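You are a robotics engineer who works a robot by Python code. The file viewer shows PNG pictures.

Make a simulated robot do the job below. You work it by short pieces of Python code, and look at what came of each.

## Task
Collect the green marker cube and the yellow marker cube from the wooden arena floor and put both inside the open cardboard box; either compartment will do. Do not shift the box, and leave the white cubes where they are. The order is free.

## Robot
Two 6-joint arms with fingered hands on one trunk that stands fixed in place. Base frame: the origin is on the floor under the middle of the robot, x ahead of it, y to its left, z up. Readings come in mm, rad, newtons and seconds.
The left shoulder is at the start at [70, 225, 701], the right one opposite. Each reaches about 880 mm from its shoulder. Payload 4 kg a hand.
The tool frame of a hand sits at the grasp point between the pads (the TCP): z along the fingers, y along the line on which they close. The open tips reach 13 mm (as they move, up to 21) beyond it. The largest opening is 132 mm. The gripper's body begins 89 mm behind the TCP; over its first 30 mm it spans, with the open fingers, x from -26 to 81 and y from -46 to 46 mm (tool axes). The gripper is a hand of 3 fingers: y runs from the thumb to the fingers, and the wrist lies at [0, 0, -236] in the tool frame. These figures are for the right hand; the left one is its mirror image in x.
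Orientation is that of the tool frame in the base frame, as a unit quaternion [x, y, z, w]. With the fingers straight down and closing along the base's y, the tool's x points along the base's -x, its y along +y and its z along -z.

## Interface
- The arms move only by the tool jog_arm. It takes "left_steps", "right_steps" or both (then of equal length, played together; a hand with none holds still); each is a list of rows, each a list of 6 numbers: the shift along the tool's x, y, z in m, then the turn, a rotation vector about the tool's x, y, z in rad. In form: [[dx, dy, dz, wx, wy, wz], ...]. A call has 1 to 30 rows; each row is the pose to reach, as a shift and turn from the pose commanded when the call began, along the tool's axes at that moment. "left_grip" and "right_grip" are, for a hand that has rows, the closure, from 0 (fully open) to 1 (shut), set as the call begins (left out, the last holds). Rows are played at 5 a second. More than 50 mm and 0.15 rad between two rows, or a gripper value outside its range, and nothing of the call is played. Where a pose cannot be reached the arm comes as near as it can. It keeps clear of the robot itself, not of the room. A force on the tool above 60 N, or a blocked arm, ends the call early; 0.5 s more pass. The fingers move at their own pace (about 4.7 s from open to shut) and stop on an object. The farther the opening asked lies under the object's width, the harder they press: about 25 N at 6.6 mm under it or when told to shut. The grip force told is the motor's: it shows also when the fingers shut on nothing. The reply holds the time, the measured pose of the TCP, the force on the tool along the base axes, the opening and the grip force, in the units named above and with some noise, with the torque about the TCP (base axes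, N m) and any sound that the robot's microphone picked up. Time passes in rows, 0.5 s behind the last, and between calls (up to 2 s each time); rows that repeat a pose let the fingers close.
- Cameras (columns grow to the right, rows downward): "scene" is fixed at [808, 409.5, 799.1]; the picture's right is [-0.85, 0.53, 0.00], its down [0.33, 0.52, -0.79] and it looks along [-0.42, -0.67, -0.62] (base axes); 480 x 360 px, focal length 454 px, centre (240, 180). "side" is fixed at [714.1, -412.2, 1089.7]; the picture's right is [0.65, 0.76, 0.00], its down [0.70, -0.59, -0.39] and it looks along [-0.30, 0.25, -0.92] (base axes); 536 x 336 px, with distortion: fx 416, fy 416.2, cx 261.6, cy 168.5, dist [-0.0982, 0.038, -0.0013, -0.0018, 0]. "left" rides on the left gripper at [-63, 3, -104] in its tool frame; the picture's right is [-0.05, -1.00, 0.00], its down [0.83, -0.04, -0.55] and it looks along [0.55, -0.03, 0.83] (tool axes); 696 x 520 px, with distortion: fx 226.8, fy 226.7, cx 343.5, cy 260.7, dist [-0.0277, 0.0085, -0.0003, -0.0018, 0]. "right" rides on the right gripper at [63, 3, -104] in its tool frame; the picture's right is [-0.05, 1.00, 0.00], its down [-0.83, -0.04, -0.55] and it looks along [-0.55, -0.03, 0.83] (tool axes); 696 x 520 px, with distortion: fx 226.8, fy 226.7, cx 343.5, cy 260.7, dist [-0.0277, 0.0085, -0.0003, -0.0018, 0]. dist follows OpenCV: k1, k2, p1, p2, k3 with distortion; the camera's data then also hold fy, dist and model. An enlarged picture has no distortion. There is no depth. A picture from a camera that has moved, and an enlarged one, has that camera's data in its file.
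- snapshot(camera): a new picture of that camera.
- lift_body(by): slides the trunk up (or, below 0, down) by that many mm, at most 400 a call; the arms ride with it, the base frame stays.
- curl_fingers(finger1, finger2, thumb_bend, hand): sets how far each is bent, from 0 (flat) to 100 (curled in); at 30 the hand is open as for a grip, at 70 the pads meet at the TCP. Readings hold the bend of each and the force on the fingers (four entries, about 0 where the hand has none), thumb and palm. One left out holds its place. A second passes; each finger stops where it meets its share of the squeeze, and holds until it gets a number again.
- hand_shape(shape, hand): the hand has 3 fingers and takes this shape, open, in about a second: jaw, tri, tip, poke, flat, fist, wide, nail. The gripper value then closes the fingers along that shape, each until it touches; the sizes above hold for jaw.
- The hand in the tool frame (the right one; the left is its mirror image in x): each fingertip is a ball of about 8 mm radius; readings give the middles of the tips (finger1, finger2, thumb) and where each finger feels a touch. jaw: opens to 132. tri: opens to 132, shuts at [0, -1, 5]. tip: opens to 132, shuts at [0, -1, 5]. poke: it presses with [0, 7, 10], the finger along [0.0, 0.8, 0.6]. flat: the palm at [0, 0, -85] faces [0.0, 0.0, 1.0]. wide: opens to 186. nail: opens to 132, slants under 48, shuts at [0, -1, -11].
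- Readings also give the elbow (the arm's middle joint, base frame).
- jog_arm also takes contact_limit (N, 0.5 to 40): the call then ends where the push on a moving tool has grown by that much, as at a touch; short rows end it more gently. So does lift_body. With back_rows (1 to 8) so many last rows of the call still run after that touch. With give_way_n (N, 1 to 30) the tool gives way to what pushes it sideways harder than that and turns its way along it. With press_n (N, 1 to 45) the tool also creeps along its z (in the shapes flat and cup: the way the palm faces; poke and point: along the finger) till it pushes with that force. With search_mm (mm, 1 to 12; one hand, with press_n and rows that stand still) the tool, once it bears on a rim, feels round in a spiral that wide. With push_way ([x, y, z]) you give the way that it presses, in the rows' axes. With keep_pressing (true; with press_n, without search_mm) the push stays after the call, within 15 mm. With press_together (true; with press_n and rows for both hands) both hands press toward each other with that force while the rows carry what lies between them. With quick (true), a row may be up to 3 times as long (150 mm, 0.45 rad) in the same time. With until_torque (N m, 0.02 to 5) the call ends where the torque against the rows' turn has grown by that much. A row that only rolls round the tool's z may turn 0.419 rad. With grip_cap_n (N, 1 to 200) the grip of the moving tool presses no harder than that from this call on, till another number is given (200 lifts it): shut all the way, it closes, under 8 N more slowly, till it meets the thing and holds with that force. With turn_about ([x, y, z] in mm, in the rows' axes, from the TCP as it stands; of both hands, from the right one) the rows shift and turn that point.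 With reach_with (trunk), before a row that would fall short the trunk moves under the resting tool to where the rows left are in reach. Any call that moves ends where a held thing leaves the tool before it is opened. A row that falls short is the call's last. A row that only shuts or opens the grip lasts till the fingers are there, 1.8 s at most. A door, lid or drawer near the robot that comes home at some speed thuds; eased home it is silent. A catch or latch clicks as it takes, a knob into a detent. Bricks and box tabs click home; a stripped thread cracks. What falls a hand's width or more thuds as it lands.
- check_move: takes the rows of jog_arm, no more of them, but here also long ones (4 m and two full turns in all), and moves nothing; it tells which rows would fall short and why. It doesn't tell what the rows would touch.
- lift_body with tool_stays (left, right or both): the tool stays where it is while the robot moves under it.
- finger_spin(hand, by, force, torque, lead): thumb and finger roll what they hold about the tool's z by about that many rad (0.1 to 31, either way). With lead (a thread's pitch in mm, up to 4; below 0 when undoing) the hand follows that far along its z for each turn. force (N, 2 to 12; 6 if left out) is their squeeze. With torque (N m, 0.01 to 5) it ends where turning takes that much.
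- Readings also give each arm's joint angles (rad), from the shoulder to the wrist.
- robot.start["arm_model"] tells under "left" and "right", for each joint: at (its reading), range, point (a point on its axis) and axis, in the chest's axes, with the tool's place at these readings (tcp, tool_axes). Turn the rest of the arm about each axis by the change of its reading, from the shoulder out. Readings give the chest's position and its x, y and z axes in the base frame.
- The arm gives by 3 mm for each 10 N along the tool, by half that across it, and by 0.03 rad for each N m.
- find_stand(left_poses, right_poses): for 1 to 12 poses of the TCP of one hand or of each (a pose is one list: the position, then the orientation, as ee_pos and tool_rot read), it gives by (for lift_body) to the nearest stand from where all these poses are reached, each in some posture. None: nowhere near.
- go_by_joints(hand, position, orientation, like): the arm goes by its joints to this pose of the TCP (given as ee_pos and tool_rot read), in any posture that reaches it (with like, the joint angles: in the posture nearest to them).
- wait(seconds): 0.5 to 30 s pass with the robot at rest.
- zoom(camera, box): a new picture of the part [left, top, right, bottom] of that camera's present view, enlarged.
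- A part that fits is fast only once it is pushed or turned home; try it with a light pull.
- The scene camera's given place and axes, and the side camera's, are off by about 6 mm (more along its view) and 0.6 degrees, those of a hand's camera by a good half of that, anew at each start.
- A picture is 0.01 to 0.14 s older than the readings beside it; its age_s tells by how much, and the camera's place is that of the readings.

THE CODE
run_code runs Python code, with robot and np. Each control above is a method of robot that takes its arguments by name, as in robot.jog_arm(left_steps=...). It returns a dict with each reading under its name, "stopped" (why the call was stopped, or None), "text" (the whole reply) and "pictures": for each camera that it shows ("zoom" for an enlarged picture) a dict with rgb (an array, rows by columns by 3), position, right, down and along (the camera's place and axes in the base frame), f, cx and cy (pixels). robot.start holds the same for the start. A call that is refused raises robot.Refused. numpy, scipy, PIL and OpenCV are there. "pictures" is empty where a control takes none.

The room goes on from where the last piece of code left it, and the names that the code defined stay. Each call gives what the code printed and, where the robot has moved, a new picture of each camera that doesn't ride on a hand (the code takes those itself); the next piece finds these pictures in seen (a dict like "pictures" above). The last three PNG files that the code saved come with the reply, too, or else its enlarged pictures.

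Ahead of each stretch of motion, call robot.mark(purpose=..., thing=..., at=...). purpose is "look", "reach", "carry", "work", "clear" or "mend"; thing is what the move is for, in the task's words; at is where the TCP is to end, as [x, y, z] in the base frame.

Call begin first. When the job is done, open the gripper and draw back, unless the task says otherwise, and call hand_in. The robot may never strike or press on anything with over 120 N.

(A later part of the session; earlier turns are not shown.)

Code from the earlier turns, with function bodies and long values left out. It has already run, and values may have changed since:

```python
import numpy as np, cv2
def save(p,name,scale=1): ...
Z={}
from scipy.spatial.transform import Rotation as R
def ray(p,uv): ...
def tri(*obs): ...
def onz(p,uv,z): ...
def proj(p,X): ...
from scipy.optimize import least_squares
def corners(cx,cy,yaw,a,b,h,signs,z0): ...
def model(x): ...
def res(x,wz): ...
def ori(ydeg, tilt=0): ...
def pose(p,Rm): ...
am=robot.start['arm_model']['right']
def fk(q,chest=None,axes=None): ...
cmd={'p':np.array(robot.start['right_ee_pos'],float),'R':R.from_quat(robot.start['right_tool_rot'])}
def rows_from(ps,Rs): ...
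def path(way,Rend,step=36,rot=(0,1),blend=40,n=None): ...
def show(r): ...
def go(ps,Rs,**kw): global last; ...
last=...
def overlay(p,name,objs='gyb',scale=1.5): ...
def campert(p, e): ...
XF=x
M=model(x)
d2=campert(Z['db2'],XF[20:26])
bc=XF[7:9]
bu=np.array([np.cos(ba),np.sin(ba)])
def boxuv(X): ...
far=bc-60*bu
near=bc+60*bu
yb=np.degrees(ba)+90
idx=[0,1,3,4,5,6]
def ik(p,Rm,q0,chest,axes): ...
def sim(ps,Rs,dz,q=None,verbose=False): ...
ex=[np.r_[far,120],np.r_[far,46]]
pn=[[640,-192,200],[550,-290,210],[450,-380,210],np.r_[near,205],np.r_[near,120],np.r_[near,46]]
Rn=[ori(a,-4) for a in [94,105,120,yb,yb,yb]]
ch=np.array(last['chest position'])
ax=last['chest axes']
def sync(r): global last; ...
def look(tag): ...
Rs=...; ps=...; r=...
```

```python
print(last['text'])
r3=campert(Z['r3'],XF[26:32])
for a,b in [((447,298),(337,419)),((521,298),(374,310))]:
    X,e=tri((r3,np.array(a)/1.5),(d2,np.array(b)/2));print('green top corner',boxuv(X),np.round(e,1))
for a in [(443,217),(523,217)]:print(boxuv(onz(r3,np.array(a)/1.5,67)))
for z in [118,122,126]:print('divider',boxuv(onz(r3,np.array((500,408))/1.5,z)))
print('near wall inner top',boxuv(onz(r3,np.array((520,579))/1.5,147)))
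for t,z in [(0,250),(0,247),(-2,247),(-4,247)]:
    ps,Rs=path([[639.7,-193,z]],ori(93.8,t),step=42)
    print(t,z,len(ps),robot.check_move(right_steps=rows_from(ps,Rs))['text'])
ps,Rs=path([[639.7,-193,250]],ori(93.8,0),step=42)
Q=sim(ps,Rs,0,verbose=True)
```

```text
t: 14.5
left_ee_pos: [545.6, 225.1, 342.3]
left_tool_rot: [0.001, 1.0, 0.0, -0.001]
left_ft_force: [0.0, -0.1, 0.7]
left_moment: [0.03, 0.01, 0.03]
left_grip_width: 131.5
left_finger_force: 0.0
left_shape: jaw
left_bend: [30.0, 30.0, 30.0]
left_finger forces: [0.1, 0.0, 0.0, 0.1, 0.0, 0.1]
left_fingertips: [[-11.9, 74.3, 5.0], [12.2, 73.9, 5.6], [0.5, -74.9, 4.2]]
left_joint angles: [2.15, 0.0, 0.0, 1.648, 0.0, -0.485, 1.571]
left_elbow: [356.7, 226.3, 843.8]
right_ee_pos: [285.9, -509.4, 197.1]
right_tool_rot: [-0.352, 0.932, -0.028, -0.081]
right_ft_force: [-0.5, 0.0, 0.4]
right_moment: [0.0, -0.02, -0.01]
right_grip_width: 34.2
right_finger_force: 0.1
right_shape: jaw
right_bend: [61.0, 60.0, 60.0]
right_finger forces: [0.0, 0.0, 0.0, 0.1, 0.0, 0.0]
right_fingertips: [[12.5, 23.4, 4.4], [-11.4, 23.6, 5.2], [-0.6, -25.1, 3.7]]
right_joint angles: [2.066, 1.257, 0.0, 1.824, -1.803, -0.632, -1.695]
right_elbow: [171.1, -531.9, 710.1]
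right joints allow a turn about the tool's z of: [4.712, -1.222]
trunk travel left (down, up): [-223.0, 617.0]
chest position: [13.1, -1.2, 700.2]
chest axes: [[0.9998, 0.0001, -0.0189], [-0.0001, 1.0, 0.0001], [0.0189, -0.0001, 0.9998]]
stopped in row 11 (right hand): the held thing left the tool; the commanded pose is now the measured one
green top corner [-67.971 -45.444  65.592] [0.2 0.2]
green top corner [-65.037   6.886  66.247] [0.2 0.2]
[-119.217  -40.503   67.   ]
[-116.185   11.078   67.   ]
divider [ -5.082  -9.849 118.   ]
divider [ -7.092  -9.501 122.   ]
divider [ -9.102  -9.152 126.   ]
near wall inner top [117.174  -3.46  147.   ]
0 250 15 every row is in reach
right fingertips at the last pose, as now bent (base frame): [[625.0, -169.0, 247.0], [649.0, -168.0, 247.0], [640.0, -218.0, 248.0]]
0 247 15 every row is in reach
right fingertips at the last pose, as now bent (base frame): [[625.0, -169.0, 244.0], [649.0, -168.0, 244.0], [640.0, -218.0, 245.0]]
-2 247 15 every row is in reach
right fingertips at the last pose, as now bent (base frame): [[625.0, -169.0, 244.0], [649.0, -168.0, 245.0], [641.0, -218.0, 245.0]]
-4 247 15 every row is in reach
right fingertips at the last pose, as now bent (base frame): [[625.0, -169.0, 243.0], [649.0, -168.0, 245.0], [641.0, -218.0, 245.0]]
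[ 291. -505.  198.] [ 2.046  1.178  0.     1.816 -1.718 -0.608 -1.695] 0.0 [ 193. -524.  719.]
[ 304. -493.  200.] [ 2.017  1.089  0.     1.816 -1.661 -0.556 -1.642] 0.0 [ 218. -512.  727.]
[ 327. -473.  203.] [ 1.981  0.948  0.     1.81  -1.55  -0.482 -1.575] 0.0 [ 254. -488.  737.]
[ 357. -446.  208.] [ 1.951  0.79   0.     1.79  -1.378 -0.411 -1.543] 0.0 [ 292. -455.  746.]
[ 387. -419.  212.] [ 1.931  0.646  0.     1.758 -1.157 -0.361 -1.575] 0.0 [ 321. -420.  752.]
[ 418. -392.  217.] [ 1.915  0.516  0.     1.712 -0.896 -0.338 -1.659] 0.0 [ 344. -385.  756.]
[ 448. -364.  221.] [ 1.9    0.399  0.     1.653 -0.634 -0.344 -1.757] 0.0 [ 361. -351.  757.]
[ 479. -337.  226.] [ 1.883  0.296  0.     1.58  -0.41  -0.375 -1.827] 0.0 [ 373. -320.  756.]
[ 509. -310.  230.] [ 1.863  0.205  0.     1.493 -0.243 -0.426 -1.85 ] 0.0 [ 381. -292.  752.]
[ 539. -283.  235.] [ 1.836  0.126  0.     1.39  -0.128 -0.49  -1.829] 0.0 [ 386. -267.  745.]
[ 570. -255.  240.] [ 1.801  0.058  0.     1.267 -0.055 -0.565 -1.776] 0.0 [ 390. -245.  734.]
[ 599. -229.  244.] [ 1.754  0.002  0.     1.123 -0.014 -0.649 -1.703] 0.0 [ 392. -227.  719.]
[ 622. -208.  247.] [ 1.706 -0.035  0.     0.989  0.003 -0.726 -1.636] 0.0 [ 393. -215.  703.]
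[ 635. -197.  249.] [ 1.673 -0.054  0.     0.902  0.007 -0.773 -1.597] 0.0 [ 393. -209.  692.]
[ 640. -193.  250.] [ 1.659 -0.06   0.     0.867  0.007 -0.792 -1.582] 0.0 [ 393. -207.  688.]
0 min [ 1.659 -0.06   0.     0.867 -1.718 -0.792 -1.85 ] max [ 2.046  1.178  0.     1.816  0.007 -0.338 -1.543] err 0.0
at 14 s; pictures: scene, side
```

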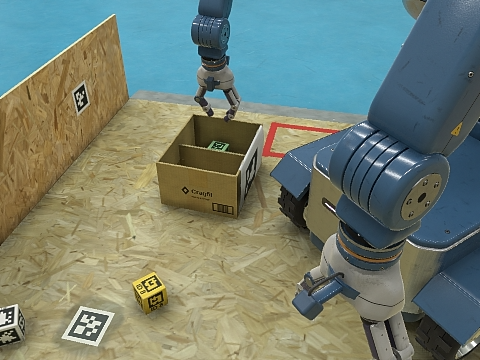

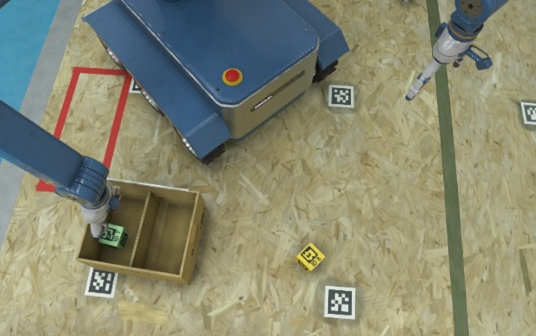

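```python
robot.mark(purpose='reach',thing='yellow marker cube',at=[640,-193,37])
ps,Rs=path([[639.7,-193,252]],ori(93.8,0),step=42)
r=go(ps,Rs,right_grip=0.36,grip_cap_n=200)
print((R.from_quat(r['right_tool_rot'])*cmd['R'].inv()).as_rotvec(degrees=True))
Z['r4']=robot.snapshot(camera='right')['pictures']['right'];overlay(campert(Z['r4'],XF[26:32]),'r4.png','y')
uv=proj(Z['r4'],M['y']).mean(0)
Z['r4y']=robot.zoom(camera='right',box=[int(uv[0]-60),int(uv[1]-45),int(uv[0]+60),int(uv[1]+45)])['pictures']['zoom'];overlay(campert(Z['r4y'],XF[26:32]),'r4y.png','y',1)
```

```text
t 17.9
stopped None
right_ee_pos [639.4, -192.4, 254.7]
right_tool_rot [-0.033, 0.999, 0.001, -0.001]
right_ft_force [-0.5, 0.7, -0.4]
right_grip_width 82.0
right_finger_force 0.0
right_finger forces [0.0, 0.1, 0.1, 0.1, 0.1, 0.0]
right_fingertips [[11.6, 50.3, 4.6], [-12.6, 50.4, 4.9], [-0.3, -51.4, 3.9]]
right_joint angles [1.707, -0.061, 0.0, 0.962, 0.012, -0.73, -1.587]
right_elbow [393.6, -206.5, 704.4]
left_ee_pos [545.7, 225.1, 342.4]
trunk travel left (down, up) [-223.0, 617.0]
right joints allow a turn about the tool's z of [4.538, -1.396]
[ 0.111  0.118 -0.016]
at 18 s; pictures: scene, side, r4.png, r4y.png
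```

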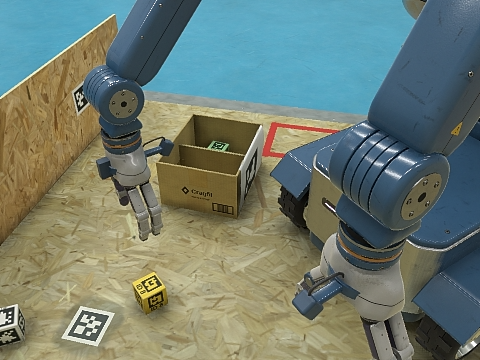

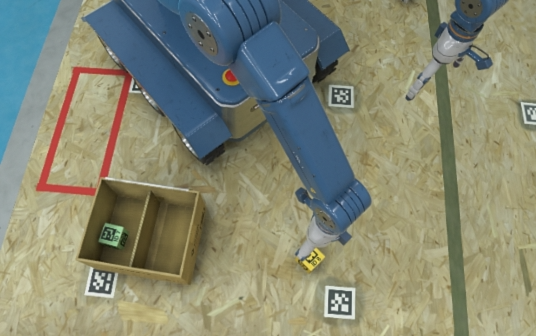

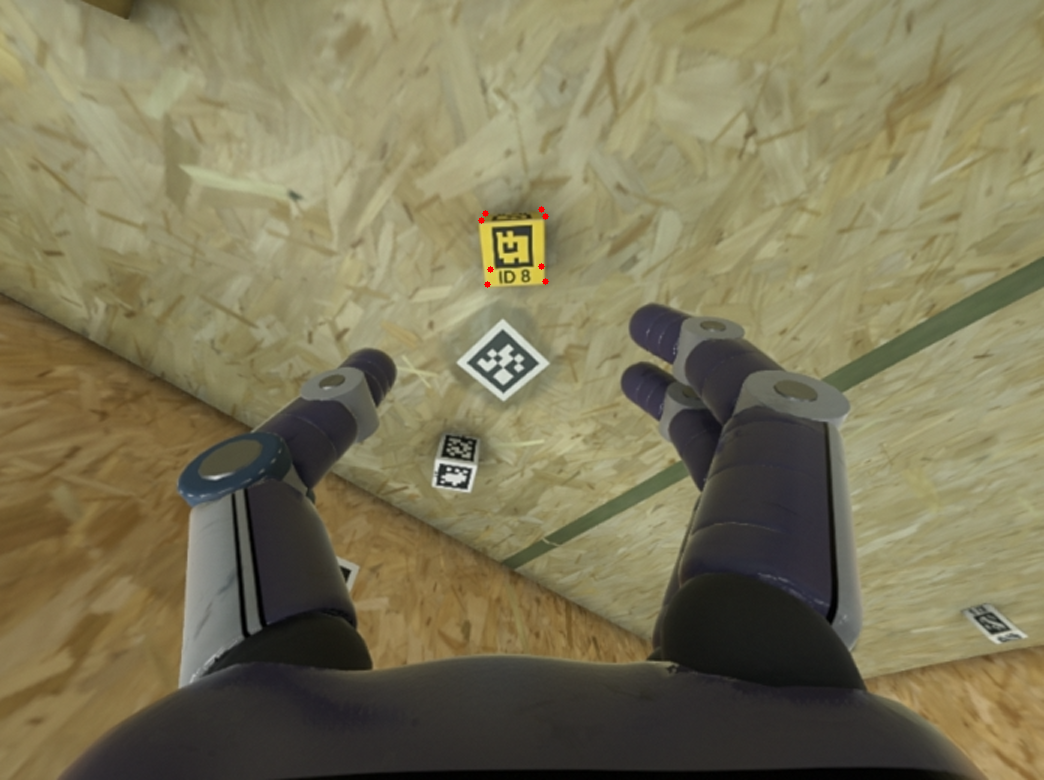

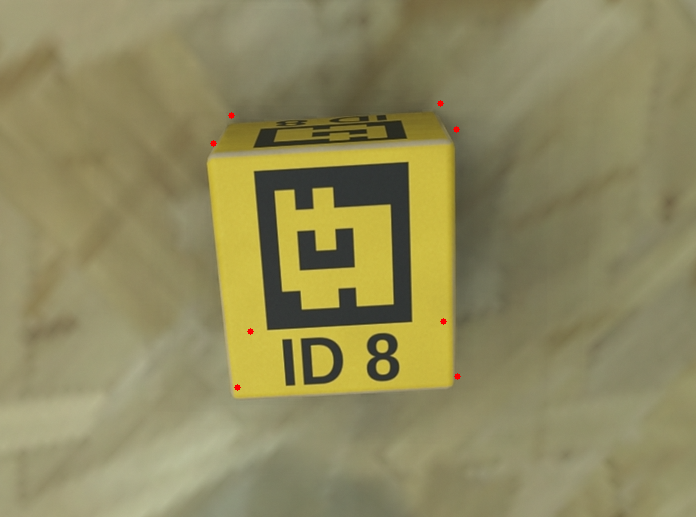

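```python
p=campert(Z['r4y'],XF[26:32])
Y=np.array([onz(p,u,64) for u in [(232,399),(207,154),(455,140),(455,388)]]);print(Y,Y.mean(0))
robot.mark(purpose='reach',thing='yellow marker cube',at=[642,-193,37])
r=robot.lift_body(by=-212);sync(r);show(r)
Z['r5']=robot.snapshot(camera='right')['pictures']['right'];overlay(campert(Z['r5'],XF[26:32]),'r5.png','y')
Z['r5y']=robot.zoom(camera='right',box=[215,160,455,340])['pictures']['zoom'];overlay(campert(Z['r5y'],XF[26:32]),'r5y.png','y',1)
p=robot.zoom(camera='scene',box=[90,235,210,325])['pictures']['zoom'];save(p,'s5.png',2)
```

```text
[[ 669.096 -216.69    64.   ]
 [ 618.274 -220.059   64.   ]
 [ 615.026 -168.608   64.   ]
 [ 665.951 -165.528   64.   ]] [ 642.087 -192.721   64.   ]
t 20.9
stopped None
right_ee_pos [639.2, -192.2, 42.6]
right_tool_rot [-0.033, 0.999, 0.001, -0.001]
right_ft_force [-0.7, 0.4, -0.6]
right_grip_width 82.0
right_finger_force 0.1
right_finger forces [0.1, 0.0, 0.1, 0.0, 0.0, 0.1]
right_fingertips [[11.6, 50.3, 4.6], [-12.6, 50.4, 4.9], [-0.3, -51.4, 3.9]]
right_joint angles [1.696, -0.059, 0.0, 0.932, 0.01, -0.745, -1.587]
right_elbow [391.2, -205.8, 489.8]
left_ee_pos [546.4, 224.6, 130.4]
trunk travel left (down, up) [-11.0, 829.0]
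at 21 s; pictures: scene, side, r5.png, r5y.png, s5.png
```

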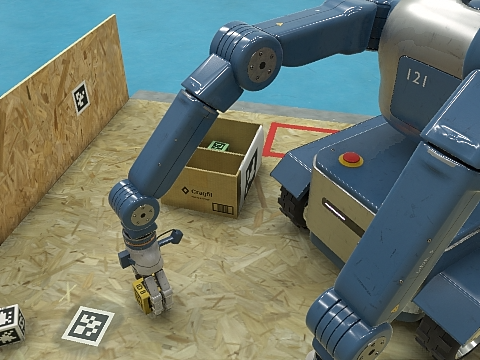

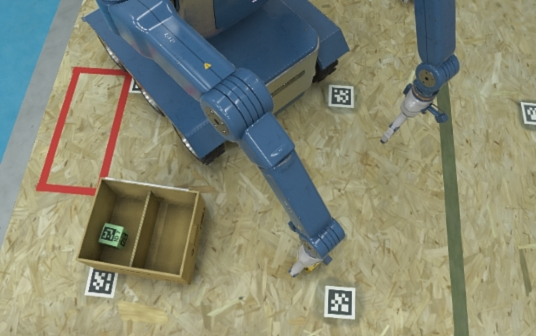

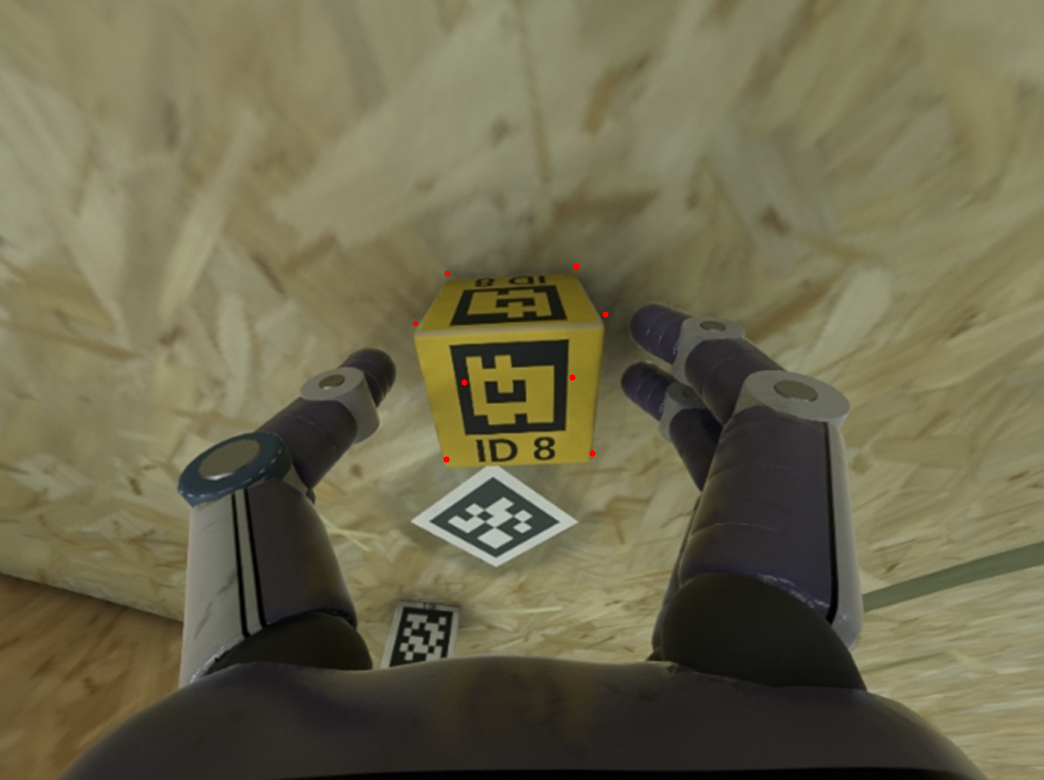

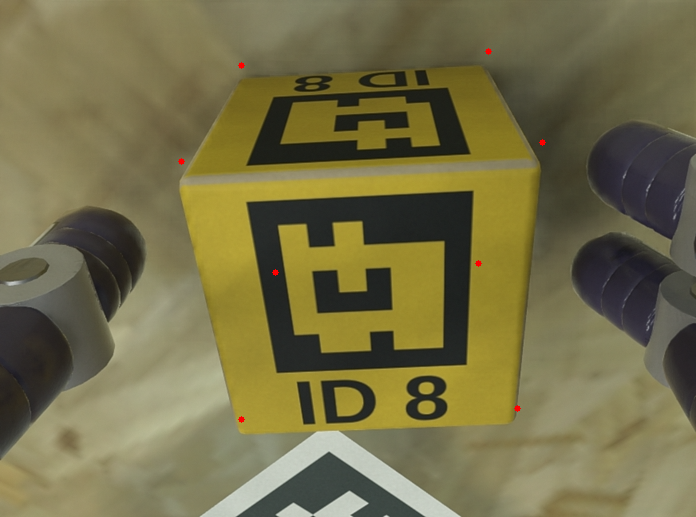

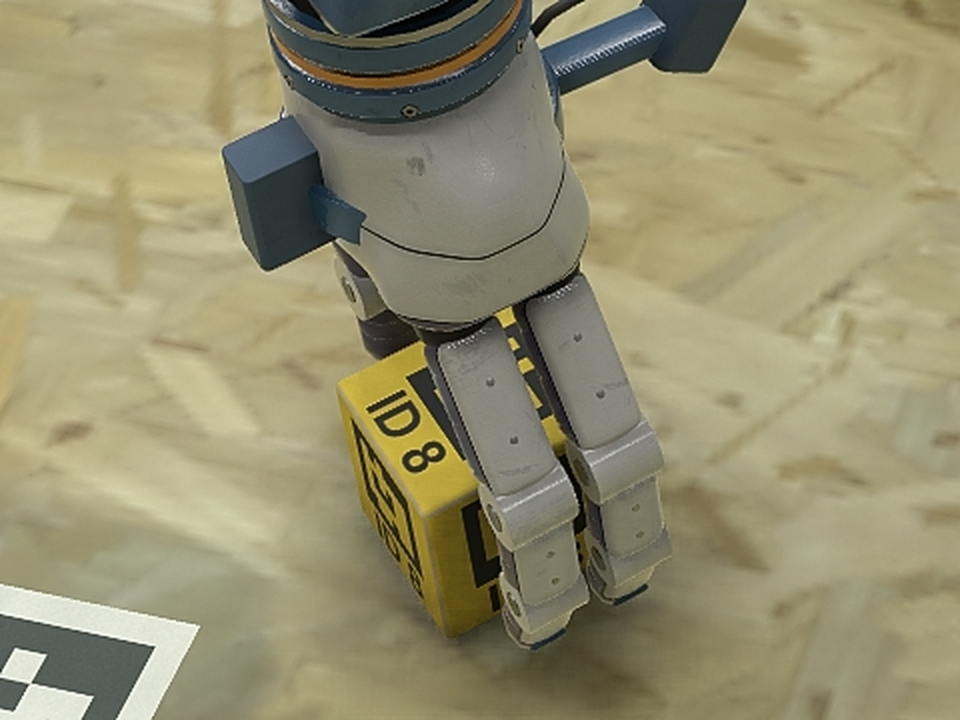

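```python
p=campert(Z['r5y'],XF[26:32])
Y=np.array([onz(p,u,63.6) for u in [(237,436),(178,180),(542,163),(516,424)]]);print(Y,Y.mean(0))
tgt=np.array([Y[:,0].mean()-0.3,Y[:,1].mean()+0.3,38.]);print(tgt)
mid=(cmd['p']+tgt)/2;Rt=ori(93.8,0)
r=go([mid]+[tgt]*6,[Rt]*7,right_grip=1.0)
def held(tag):
    p=robot.zoom(camera='right',box=[215,160,455,340])['pictures']['zoom'];Z['h'+tag]=p;save(p,'h'+tag+'.png')
held('6')
```

```text
[[ 671.369 -216.751   63.6  ]
 [ 619.329 -219.74    63.6  ]
 [ 616.151 -168.053   63.6  ]
 [ 667.613 -164.686   63.6  ]] [ 643.615 -192.307   63.6  ]
[ 643.315 -192.007   38.   ]
t 22.8
stopped None
right_ee_pos [643.2, -193.1, 37.4]
right_tool_rot [-0.033, 0.999, -0.002, 0.002]
right_ft_force [-0.4, -1.1, 0.4]
right_grip_width 58.4
right_finger_force 0.1
right_finger forces [0.1, 0.1, 0.0, 0.0, 0.0, 0.0]
right_fingertips [[12.0, 28.2, 4.7], [-11.7, 28.8, 5.7], [0.6, -48.3, 4.1]]
right_joint angles [1.67, -0.061, 0.0, 0.895, 0.002, -0.752, -1.578]
right_elbow [393.4, -206.5, 483.8]
left_ee_pos [546.4, 224.6, 129.9]
trunk travel left (down, up) [-11.0, 829.0]
left_mean force [0.22, -0.02, 0.06]
right_mean force [-0.02, 0.17, -0.08]
right joints allow a turn about the tool's z of [4.538, -1.396]
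at 23 s; pictures: scene, side, h6.png
```

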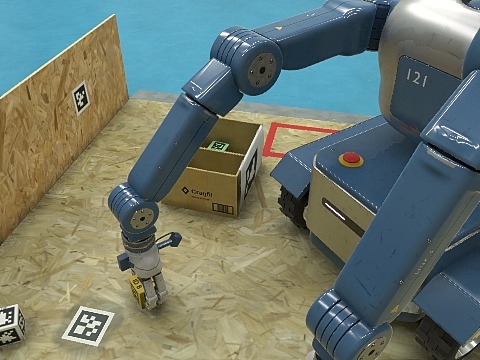

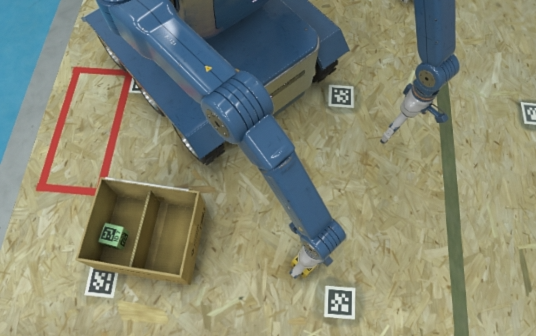

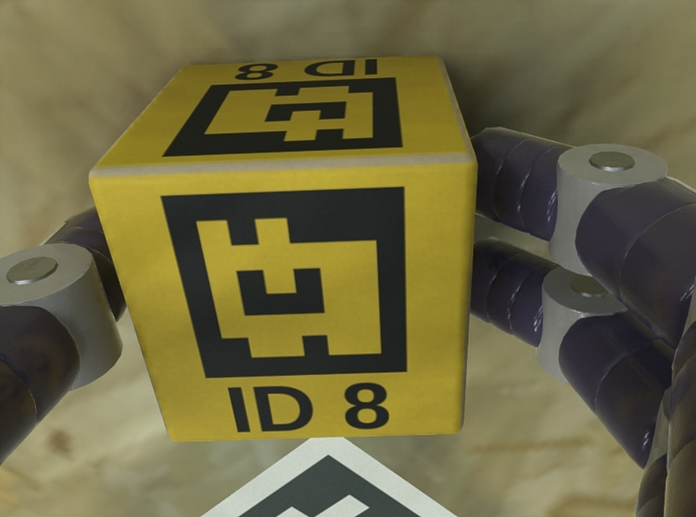

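```python
print(last['right_bend'])
r=robot.wait(seconds=0.5);last=r;print(r['text'])
held('7')
p=robot.snapshot(camera='right')['pictures']['right'];save(p,'r7.png',1.5)
p=robot.zoom(camera='scene',box=[90,235,210,325])['pictures']['zoom'];save(p,'s7.png',2)
```

```text
[58.0, 58.0, 47.0]
t: 23.9
left_ee_pos: [544.9, 225.6, 130.5]
left_tool_rot: [0.001, 1.0, 0.0, -0.001]
left_ft_force: [0.2, -0.2, 0.5]
left_mean force: [0.25, -0.06, 0.14]
left_moment: [0.0, 0.01, 0.01]
left_grip_width: 131.5
left_finger_force: 0.1
left_shape: jaw
left_bend: [30.0, 30.0, 30.0]
left_finger forces: [0.1, 0.1, 0.0, 0.0, 0.1, 0.0]
left_fingertips: [[-11.9, 74.3, 5.0], [12.2, 73.9, 5.6], [0.5, -74.9, 4.2]]
left_joint angles: [2.143, 0.002, 0.0, 1.632, -0.002, -0.494, 1.571]
left_elbow: [358.2, 225.5, 626.2]
right_ee_pos: [643.1, -193.1, 37.1]
right_tool_rot: [-0.034, 0.999, -0.002, 0.003]
right_ft_force: [0.3, -0.3, -0.3]
right_mean force: [0.04, 0.09, 0.24]
right_moment: [0.01, -0.07, -0.02]
right_grip_width: 44.9
right_finger_force: 24.9
right_shape: jaw
right_bend: [65.0, 65.0, 48.0]
right_finger forces: [8.5, 8.5, 0.1, 0.0, 17.1, 0.0]
right_fingertips: [[12.1, 17.6, 5.5], [-12.3, 16.2, 5.4], [-0.7, -46.8, 3.8]]
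right_touch: [[11.7, 10.7, 6.2], [-12.1, 10.7, 5.1], [-0.5, -40.5, 4.4]]
right_joint angles: [1.67, -0.061, 0.0, 0.895, 0.002, -0.752, -1.58]
right_elbow: [393.8, -204.4, 483.2]
trunk travel left (down, up): [-11.0, 829.0]
chest position: [8.7, -0.3, 489.2]
chest axes: [[0.9998, 0.0, -0.0193], [0.0, 1.0, 0.0], [0.0193, 0.0, 0.9998]]
at 24 s; pictures: scene, side, h7.png, r7.png, s7.png
```

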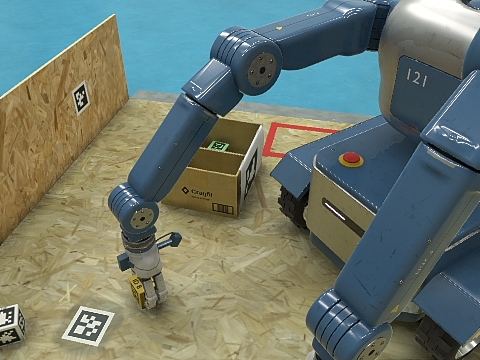

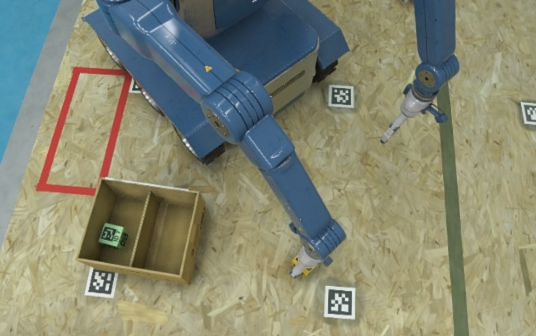

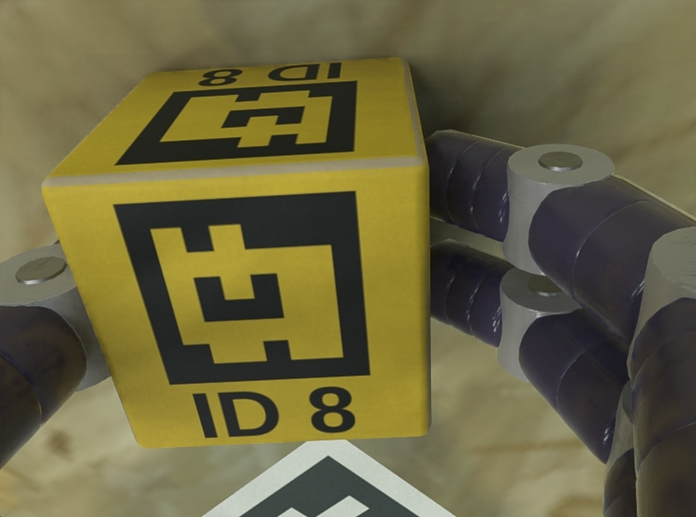

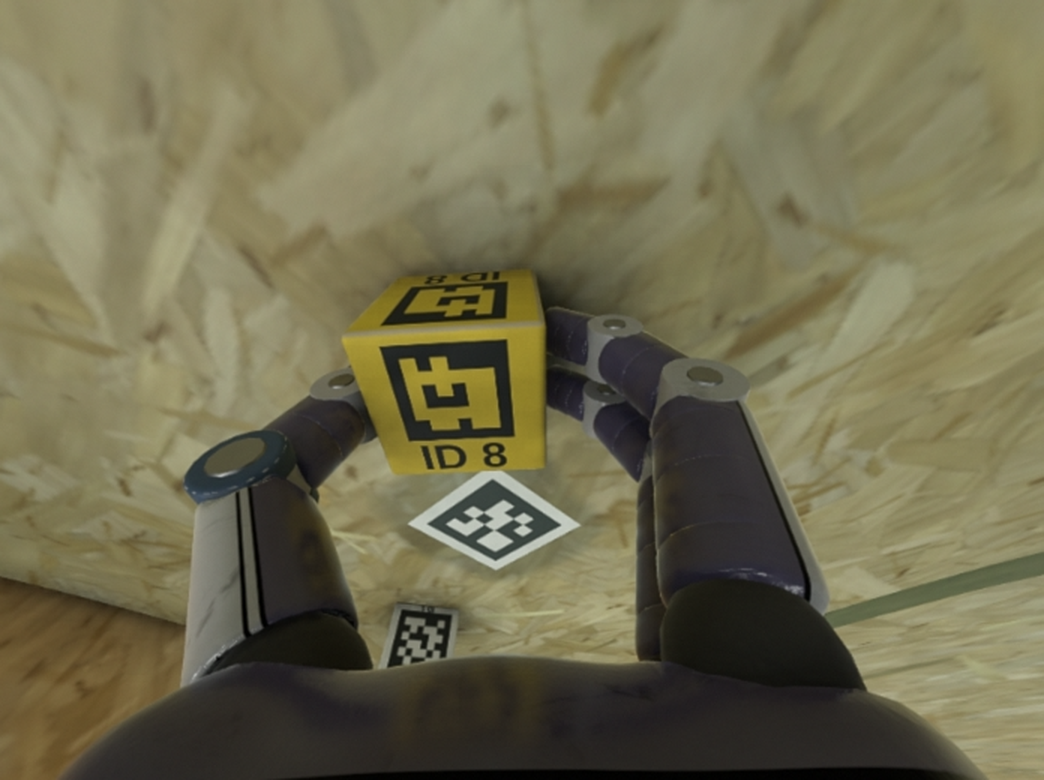

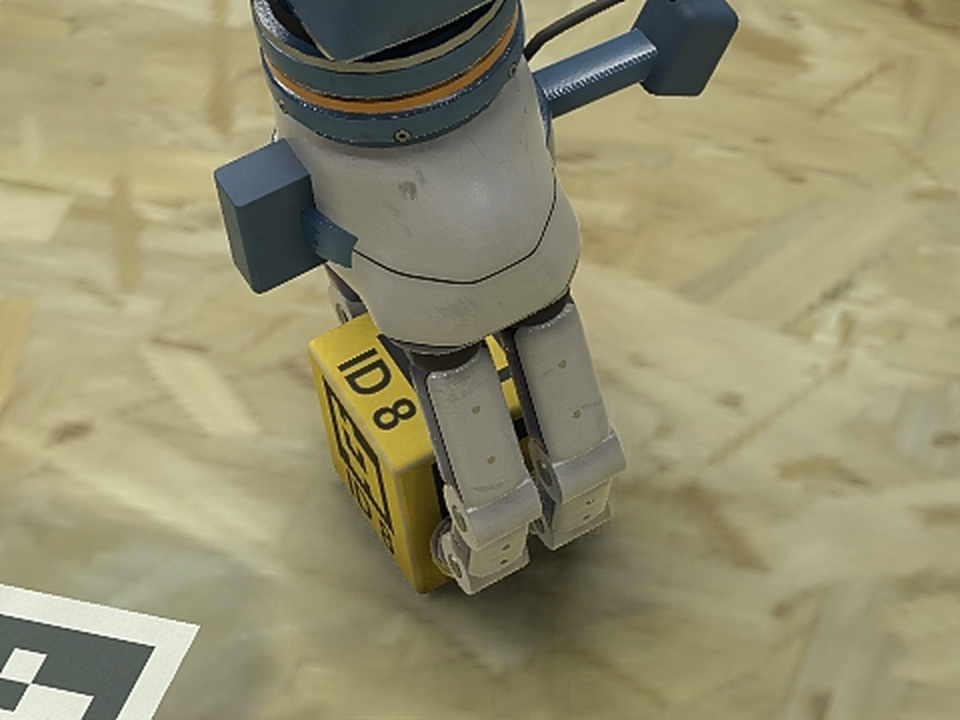

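```python
sync(last)
def toolcam(p,r):
    q=campert(p,XF[26:32]);Ri=R.from_quat(r['right_tool_rot']).inv()
    q['position']=Ri.apply(q['position']-np.array(r['right_ee_pos']))
    for k in ['right','down','along']:q[k]=Ri.apply(q[k])
    return q
full=robot.snapshot(camera='right');print([k for k in full if k!='pictures'])
tc=toolcam(full['pictures']['right'],last)
def onx(p,uv,x):
    o,d=ray(p,uv);return o+d*(x-o[0])/d[0]
for n,uv in {'thumb now':(184,485),'thumb disc c':(234,458),'thumb 84':(178,488),'finger 84':(850,408),'finger disc c 84':(795,391),'finger now':(750,388),'thumb 132':(134*1.5,312*1.5),'finger132':(564*1.5,270*1.5)}.items():
    print(n,[onx(tc,np.array(uv)/1.5,x) for x in ((10,13) if 'thumb' in n else (21,24))])
hc=toolcam(Z['h7'],last)
def marker(p):
    im=p['rgb'].astype(float);m=((im[...,0]<85)&(im[...,1]<80)).astype(np.uint8)
    yel=((im[...,0]>120)&(im[...,2]<0.55*im[...,0])).astype(np.uint8)
    cs,_=cv2.findContours(m,cv2.RETR_LIST,cv2.CHAIN_APPROX_NONE);best=None
    for c in cs:
        a=cv2.contourArea(c)
        if a<8000:continue
        ap=cv2.approxPolyDP(c,6,True)
        if len(ap)!=4:continue
        k=np.zeros_like(m);cv2.drawContours(k,[c],-1,1,-1);ring=cv2.dilate(k,np.ones((15,15)))-cv2.dilate(k,np.ones((7,7)))
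        if yel[ring>0].mean()>.8 and (best is None or a>best[0]):best=(a,ap[:,0].astype(float))
    q=best[1];c=q.mean(0);return q[np.argsort(np.arctan2(q[:,1]-c[1],q[:,0]-c[0]))]
q0=marker(Z['h7']);ztop=last['right_ee_pos'][2]-63.6
MK=np.array([onz(hc,u,ztop) for u in q0]);print(q0,MK)
def slip(p):
    q=marker(p);c=MK.mean(0)
    f=lambda e:(proj(hc,R.from_rotvec(e[3:]).apply(MK-c)+c+e[:3])-q).ravel()
    e=least_squares(f,np.zeros(6)).x;print('slip mm',e[:3],'deg',np.degrees(e[3:]),'px',np.abs(q-q0).max());return e
held('8');slip(Z['h8'])
near=bc+58*bu
for dz in [80,95,110]:
    cmd0=dict(cmd);cmd['p']=cmd['p']+[0,0,dz]
    ps,Rs=path([[560,-268,205],[*near,200]],ori(yb,0),step=34,blend=70)
    cmd.update(cmd0)
    sim(ps+[np.r_[near,z] for z in (150,100,70,40)],Rs+[Rs[-1]]*4,dz)
```

```text
['stopped', 'text', 'taken']
thumb now [array([ 10.   , -62.966, -59.441]), array([ 13.   , -58.732, -62.218])]
thumb disc c [array([ 10.   , -57.698, -52.108]), array([ 13.   , -53.785, -55.332])]
thumb 84 [array([ 10.   , -63.593, -60.18 ]), array([ 13.   , -59.321, -62.912])]
finger 84 [array([ 21.   ,  63.585, -57.878]), array([ 24.   ,  59.111, -61.576])]
finger disc c 84 [array([ 21.   ,  57.879, -51.97 ]), array([ 24.   ,  53.853, -56.131])]
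finger now [array([ 21.   ,  50.233, -50.259]), array([ 24.   ,  46.807, -54.554])]
thumb 132 [array([ 10.   , -63.096, -54.81 ]), array([ 13.   , -58.855, -57.869])]
finger132 [array([ 21.   ,  63.603, -56.979]), array([ 24.   ,  59.128, -60.747])]
[[114. 205.]
 [354. 191.]
 [369. 374.]
 [171. 384.]] [[ 22.68  -30.303 -26.5  ]
 [ 22.908   2.143 -26.5  ]
 [ -9.186   2.256 -26.5  ]
 [ -9.512 -29.978 -26.5  ]]
slip mm [ 0.022 -0.023 -0.018] deg [ 0.215 -0.013  0.144] px 1.0
80 min [ 1.651 -0.054  0.     0.842 -1.605 -0.991 -1.918] max [ 2.611  1.325  0.     2.015  0.003 -0.17  -1.594] err 0.0
95 min [ 1.65  -0.054  0.     0.842 -1.571 -0.867 -1.919] max [ 2.511  1.235  0.     1.996  0.003 -0.129 -1.594] err 0.0
110 min [ 1.649 -0.054  0.     0.842 -1.545 -0.801 -2.031] max [ 2.422  1.16   0.     1.974  0.002 -0.096 -1.594] err 0.0
at 24 s; pictures: h8.png
```

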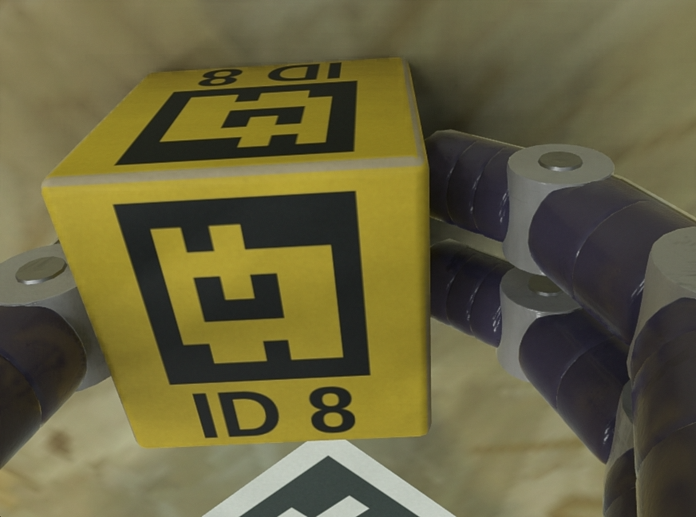

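```python
near=bc+55*bu
robot.mark(purpose='carry',thing='yellow marker cube',at=[float(near[0]),float(near[1]),40])
r=robot.lift_body(by=88);sync(r);show(r)
held('9');e=slip(Z['h9'])
if not r['stopped'] and np.linalg.norm(e[:3])<2 and np.degrees(np.linalg.norm(e[3:]))<4:
    ps,Rs=path([[545,-282,202],[*near,202],[*near,56]],ori(yb,0),step=32,blend=60,rot=(0.0,0.66))
    chk=robot.check_move(right_steps=rows_from(ps+[np.r_[near,37]],Rs+[Rs[-1]]))['text'];print(len(ps),chk)
    if 'every row is in reach' in chk:
        r=go(ps,Rs)
        print((R.from_quat(r['right_tool_rot'])*cmd['R'].inv()).as_rotvec(degrees=True))
        held('10')
        try:e=slip(Z['h10'])
        except Exception as ex:print('no marker',ex)
        look('10')
```

```text
t 25.6
stopped None
right_ee_pos [644.8, -193.2, 124.5]
right_tool_rot [-0.033, 0.999, -0.001, 0.004]
right_ft_force [-0.6, 0.2, 0.1]
right_grip_width 44.2
right_finger_force 25.0
right_finger forces [12.4, 12.2, 0.0, 0.0, 24.6, 0.1]
right_fingertips [[12.1, 16.4, 5.0], [-12.3, 16.2, 5.4], [0.3, -46.0, 4.2]]
right_joint angles [1.677, -0.059, 0.0, 0.906, 0.002, -0.747, -1.58]
right_elbow [392.3, -205.8, 568.9]
left_ee_pos [545.7, 225.3, 217.3]
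trunk travel left (down, up) [-99.0, 741.0]
right_touch [[11.9, 11.0, 5.1], [-11.5, 11.2, 5.3], [-0.5, -40.2, 4.1]]
slip mm [-0.077  0.261 -0.039] deg [0.162 0.369 0.104] px 2.0
21 every row is in reach
right fingertips at the last pose, as now bent (base frame): [[351.0, -429.0, 35.0], [369.0, -413.0, 35.0], [402.0, -468.0, 36.0]]
t 30.3
stopped None
right_ee_pos [372.2, -433.5, 58.1]
right_tool_rot [-0.358, 0.934, 0.002, -0.005]
right_ft_force [0.1, -0.2, -0.4]
right_grip_width 44.2
right_finger_force 25.5
right_finger forces [12.5, 12.2, 0.0, 0.0, 24.6, 0.1]
right_fingertips [[12.1, 16.4, 5.0], [-12.3, 16.2, 5.4], [0.3, -46.0, 4.2]]
right_joint angles [1.859, 0.784, 0.0, 1.749, -1.45, -0.199, -1.618]
right_elbow [298.0, -456.4, 601.4]
left_ee_pos [545.7, 225.3, 217.7]
trunk travel left (down, up) [-99.0, 741.0]
right_touch [[12.1, 11.1, 5.1], [-12.5, 11.1, 5.6], [0.7, -40.1, 4.0]]
right joints allow a turn about the tool's z of [4.712, -1.396]
[0.01  0.617 0.254]
slip mm [ 0.117  0.27  -0.41 ] deg [-0.04   0.455  0.153] px 2.0
box uvz [54.38   1.223 58.1  ]
at 30 s; pictures: scene, side, r10.png, s10.png, d10.png
```

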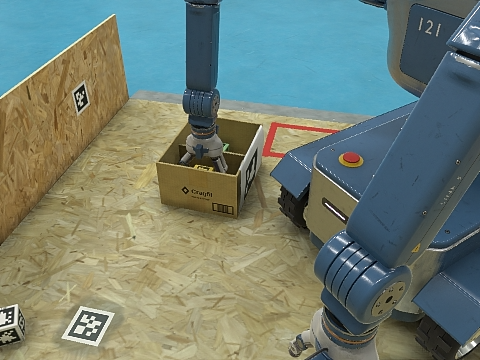

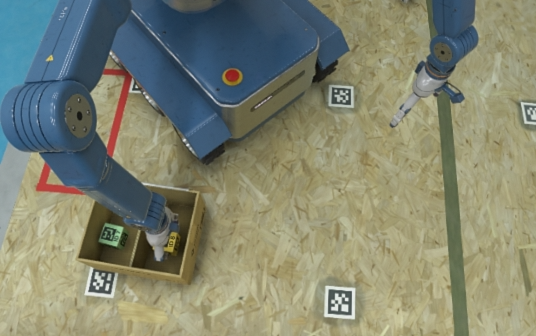

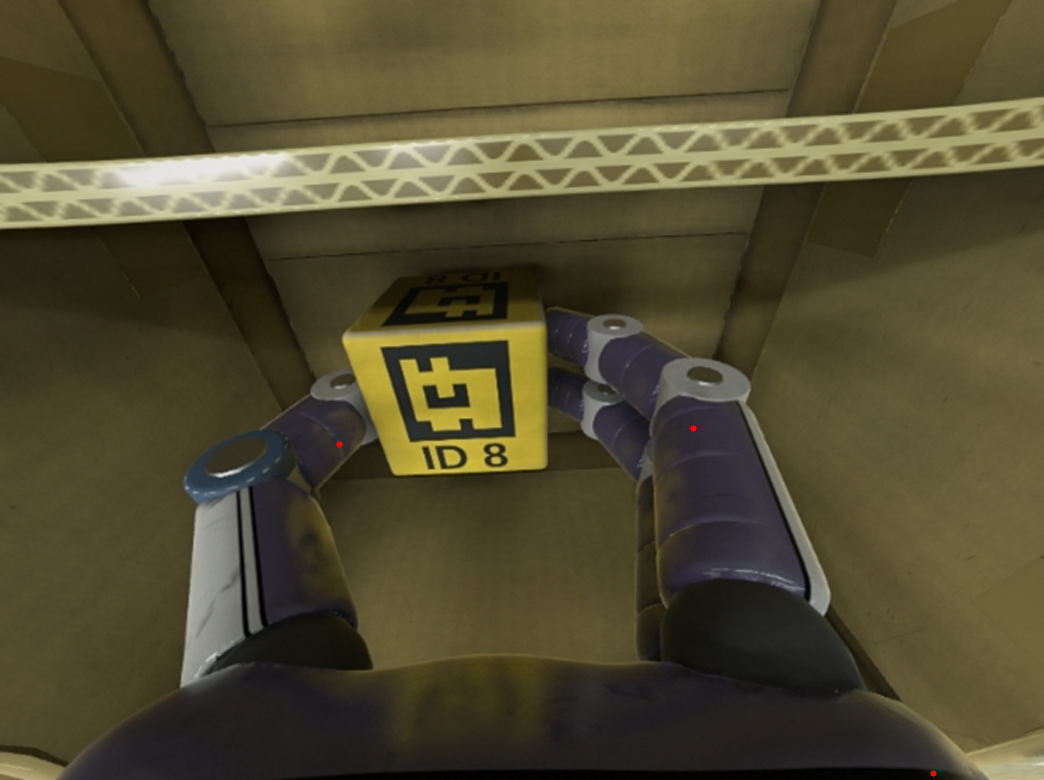

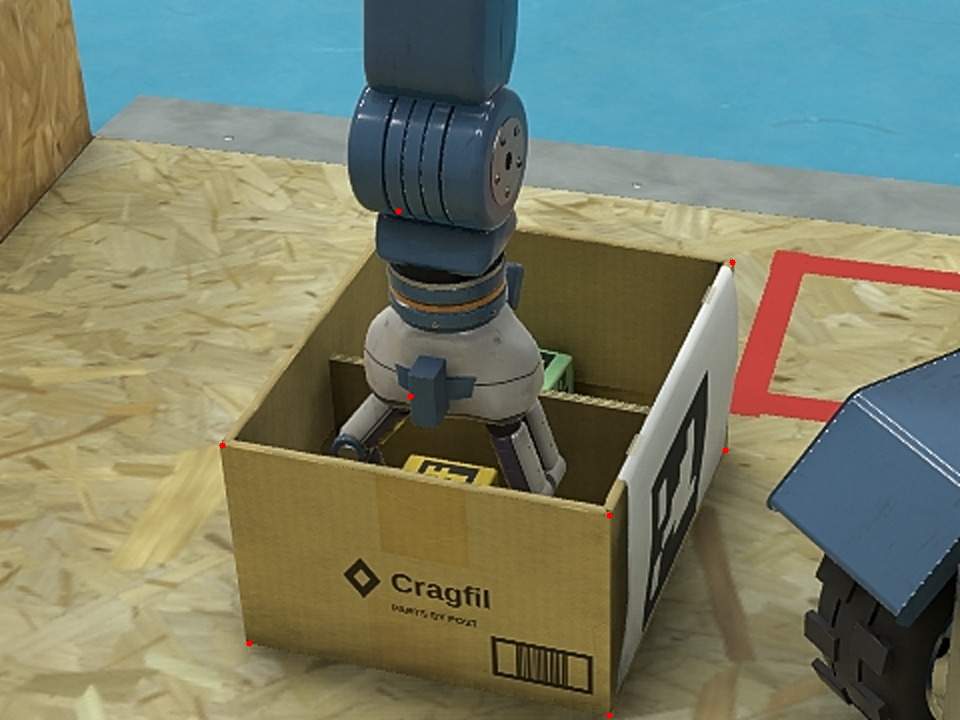

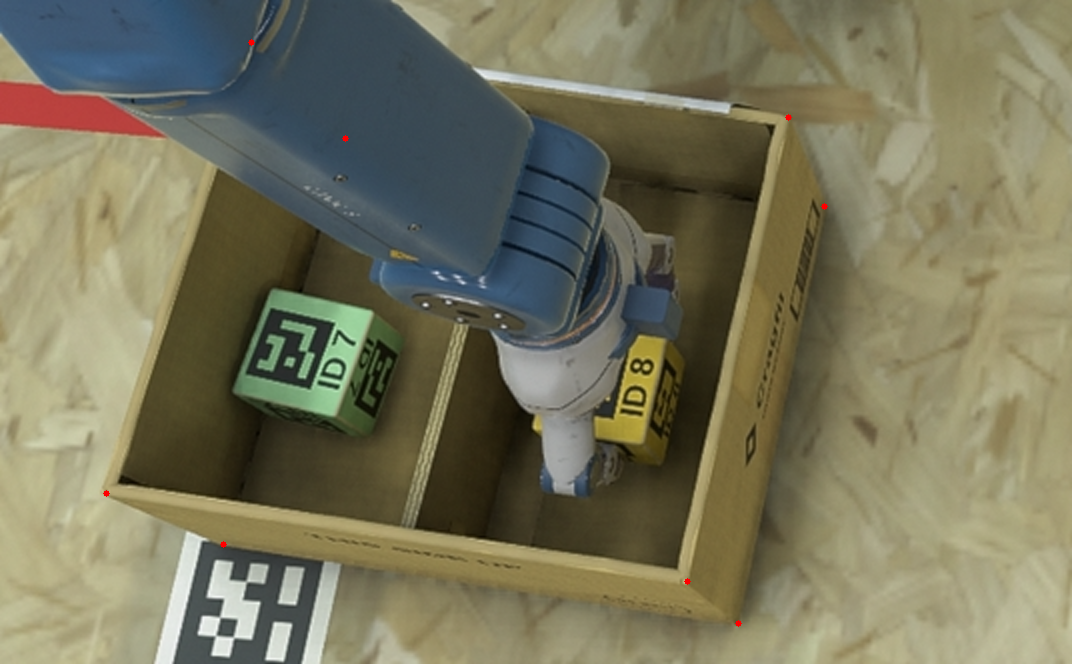

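```python
robot.mark(purpose='carry',thing='yellow marker cube',at=[float(near[0]),float(near[1]),40])
p0=cmd['p'].copy()
ps=[p0-[0,0,d] for d in (5,10,13.5,16,18,19.5,21)]
r=go(ps,[cmd['R']]*len(ps),contact_limit=3)
held('11');e=slip(Z['h11'])
if r['right_ee_pos'][2]<45:
    robot.mark(purpose='clear',thing='yellow marker cube',at=[float(near[0]),float(near[1]),200])
    r=go([cmd['p']],[cmd['R']],right_grip=0.28)
look('11')
```

```text
t 32.0
stopped stopped in row 6 (right hand): the force on the tool changed by as much as was asked; the commanded pose now lies on the row's line, as far along as the tool got
right_ee_pos [371.1, -436.2, 42.8]
right_tool_rot [-0.358, 0.934, 0.002, -0.005]
right_ft_force [0.9, 0.0, 0.2]
right_grip_width 44.2
right_finger_force 24.9
right_finger forces [12.3, 12.3, 0.0, 0.0, 25.1, 0.1]
right_fingertips [[12.1, 16.4, 5.0], [-12.3, 16.2, 5.4], [0.3, -46.0, 4.2]]
right_joint angles [1.794, 0.745, 0.0, 1.705, -1.403, -0.148, -1.634]
right_elbow [308.9, -446.8, 591.1]
left_ee_pos [545.6, 225.3, 217.6]
trunk travel left (down, up) [-98.0, 742.0]
right_touch [[12.2, 10.7, 5.3], [-11.6, 11.1, 5.6], [-0.2, -41.3, 4.0]]
right joints allow a turn about the tool's z of [4.712, -1.396]
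stopped in row 6 (right hand) the force on the tool changed by as much as was asked; the commanded pose now lies on the row's line, as far along as the tool got
slip mm [ 0.461  0.402 -0.459] deg [ 0.044 -0.212  0.07 ] px 3.0
t 33.6
stopped None
right_ee_pos [370.6, -436.0, 42.8]
right_tool_rot [-0.358, 0.934, 0.002, -0.005]
right_ft_force [0.1, -0.7, 1.3]
right_grip_width 96.3
right_finger_force 0.1
right_finger forces [0.1, 0.1, 0.1, 0.0, 0.0, 0.0]
right_fingertips [[12.9, 55.3, 5.1], [-12.5, 55.4, 5.0], [-0.8, -56.8, 4.0]]
right_joint angles [1.794, 0.745, 0.0, 1.707, -1.4, -0.148, -1.637]
right_elbow [308.9, -446.8, 591.1]
left_ee_pos [545.6, 225.3, 217.7]
trunk travel left (down, up) [-98.0, 742.0]
left_mean force [0.14, -0.04, -0.11]
right_mean force [0.15, 0.04, 0.14]
right joints allow a turn about the tool's z of [4.712, -1.396]
box uvz [51.523  0.42  42.8  ]
at 34 s; pictures: scene, side, r11.png, s11.png, d11.png
```

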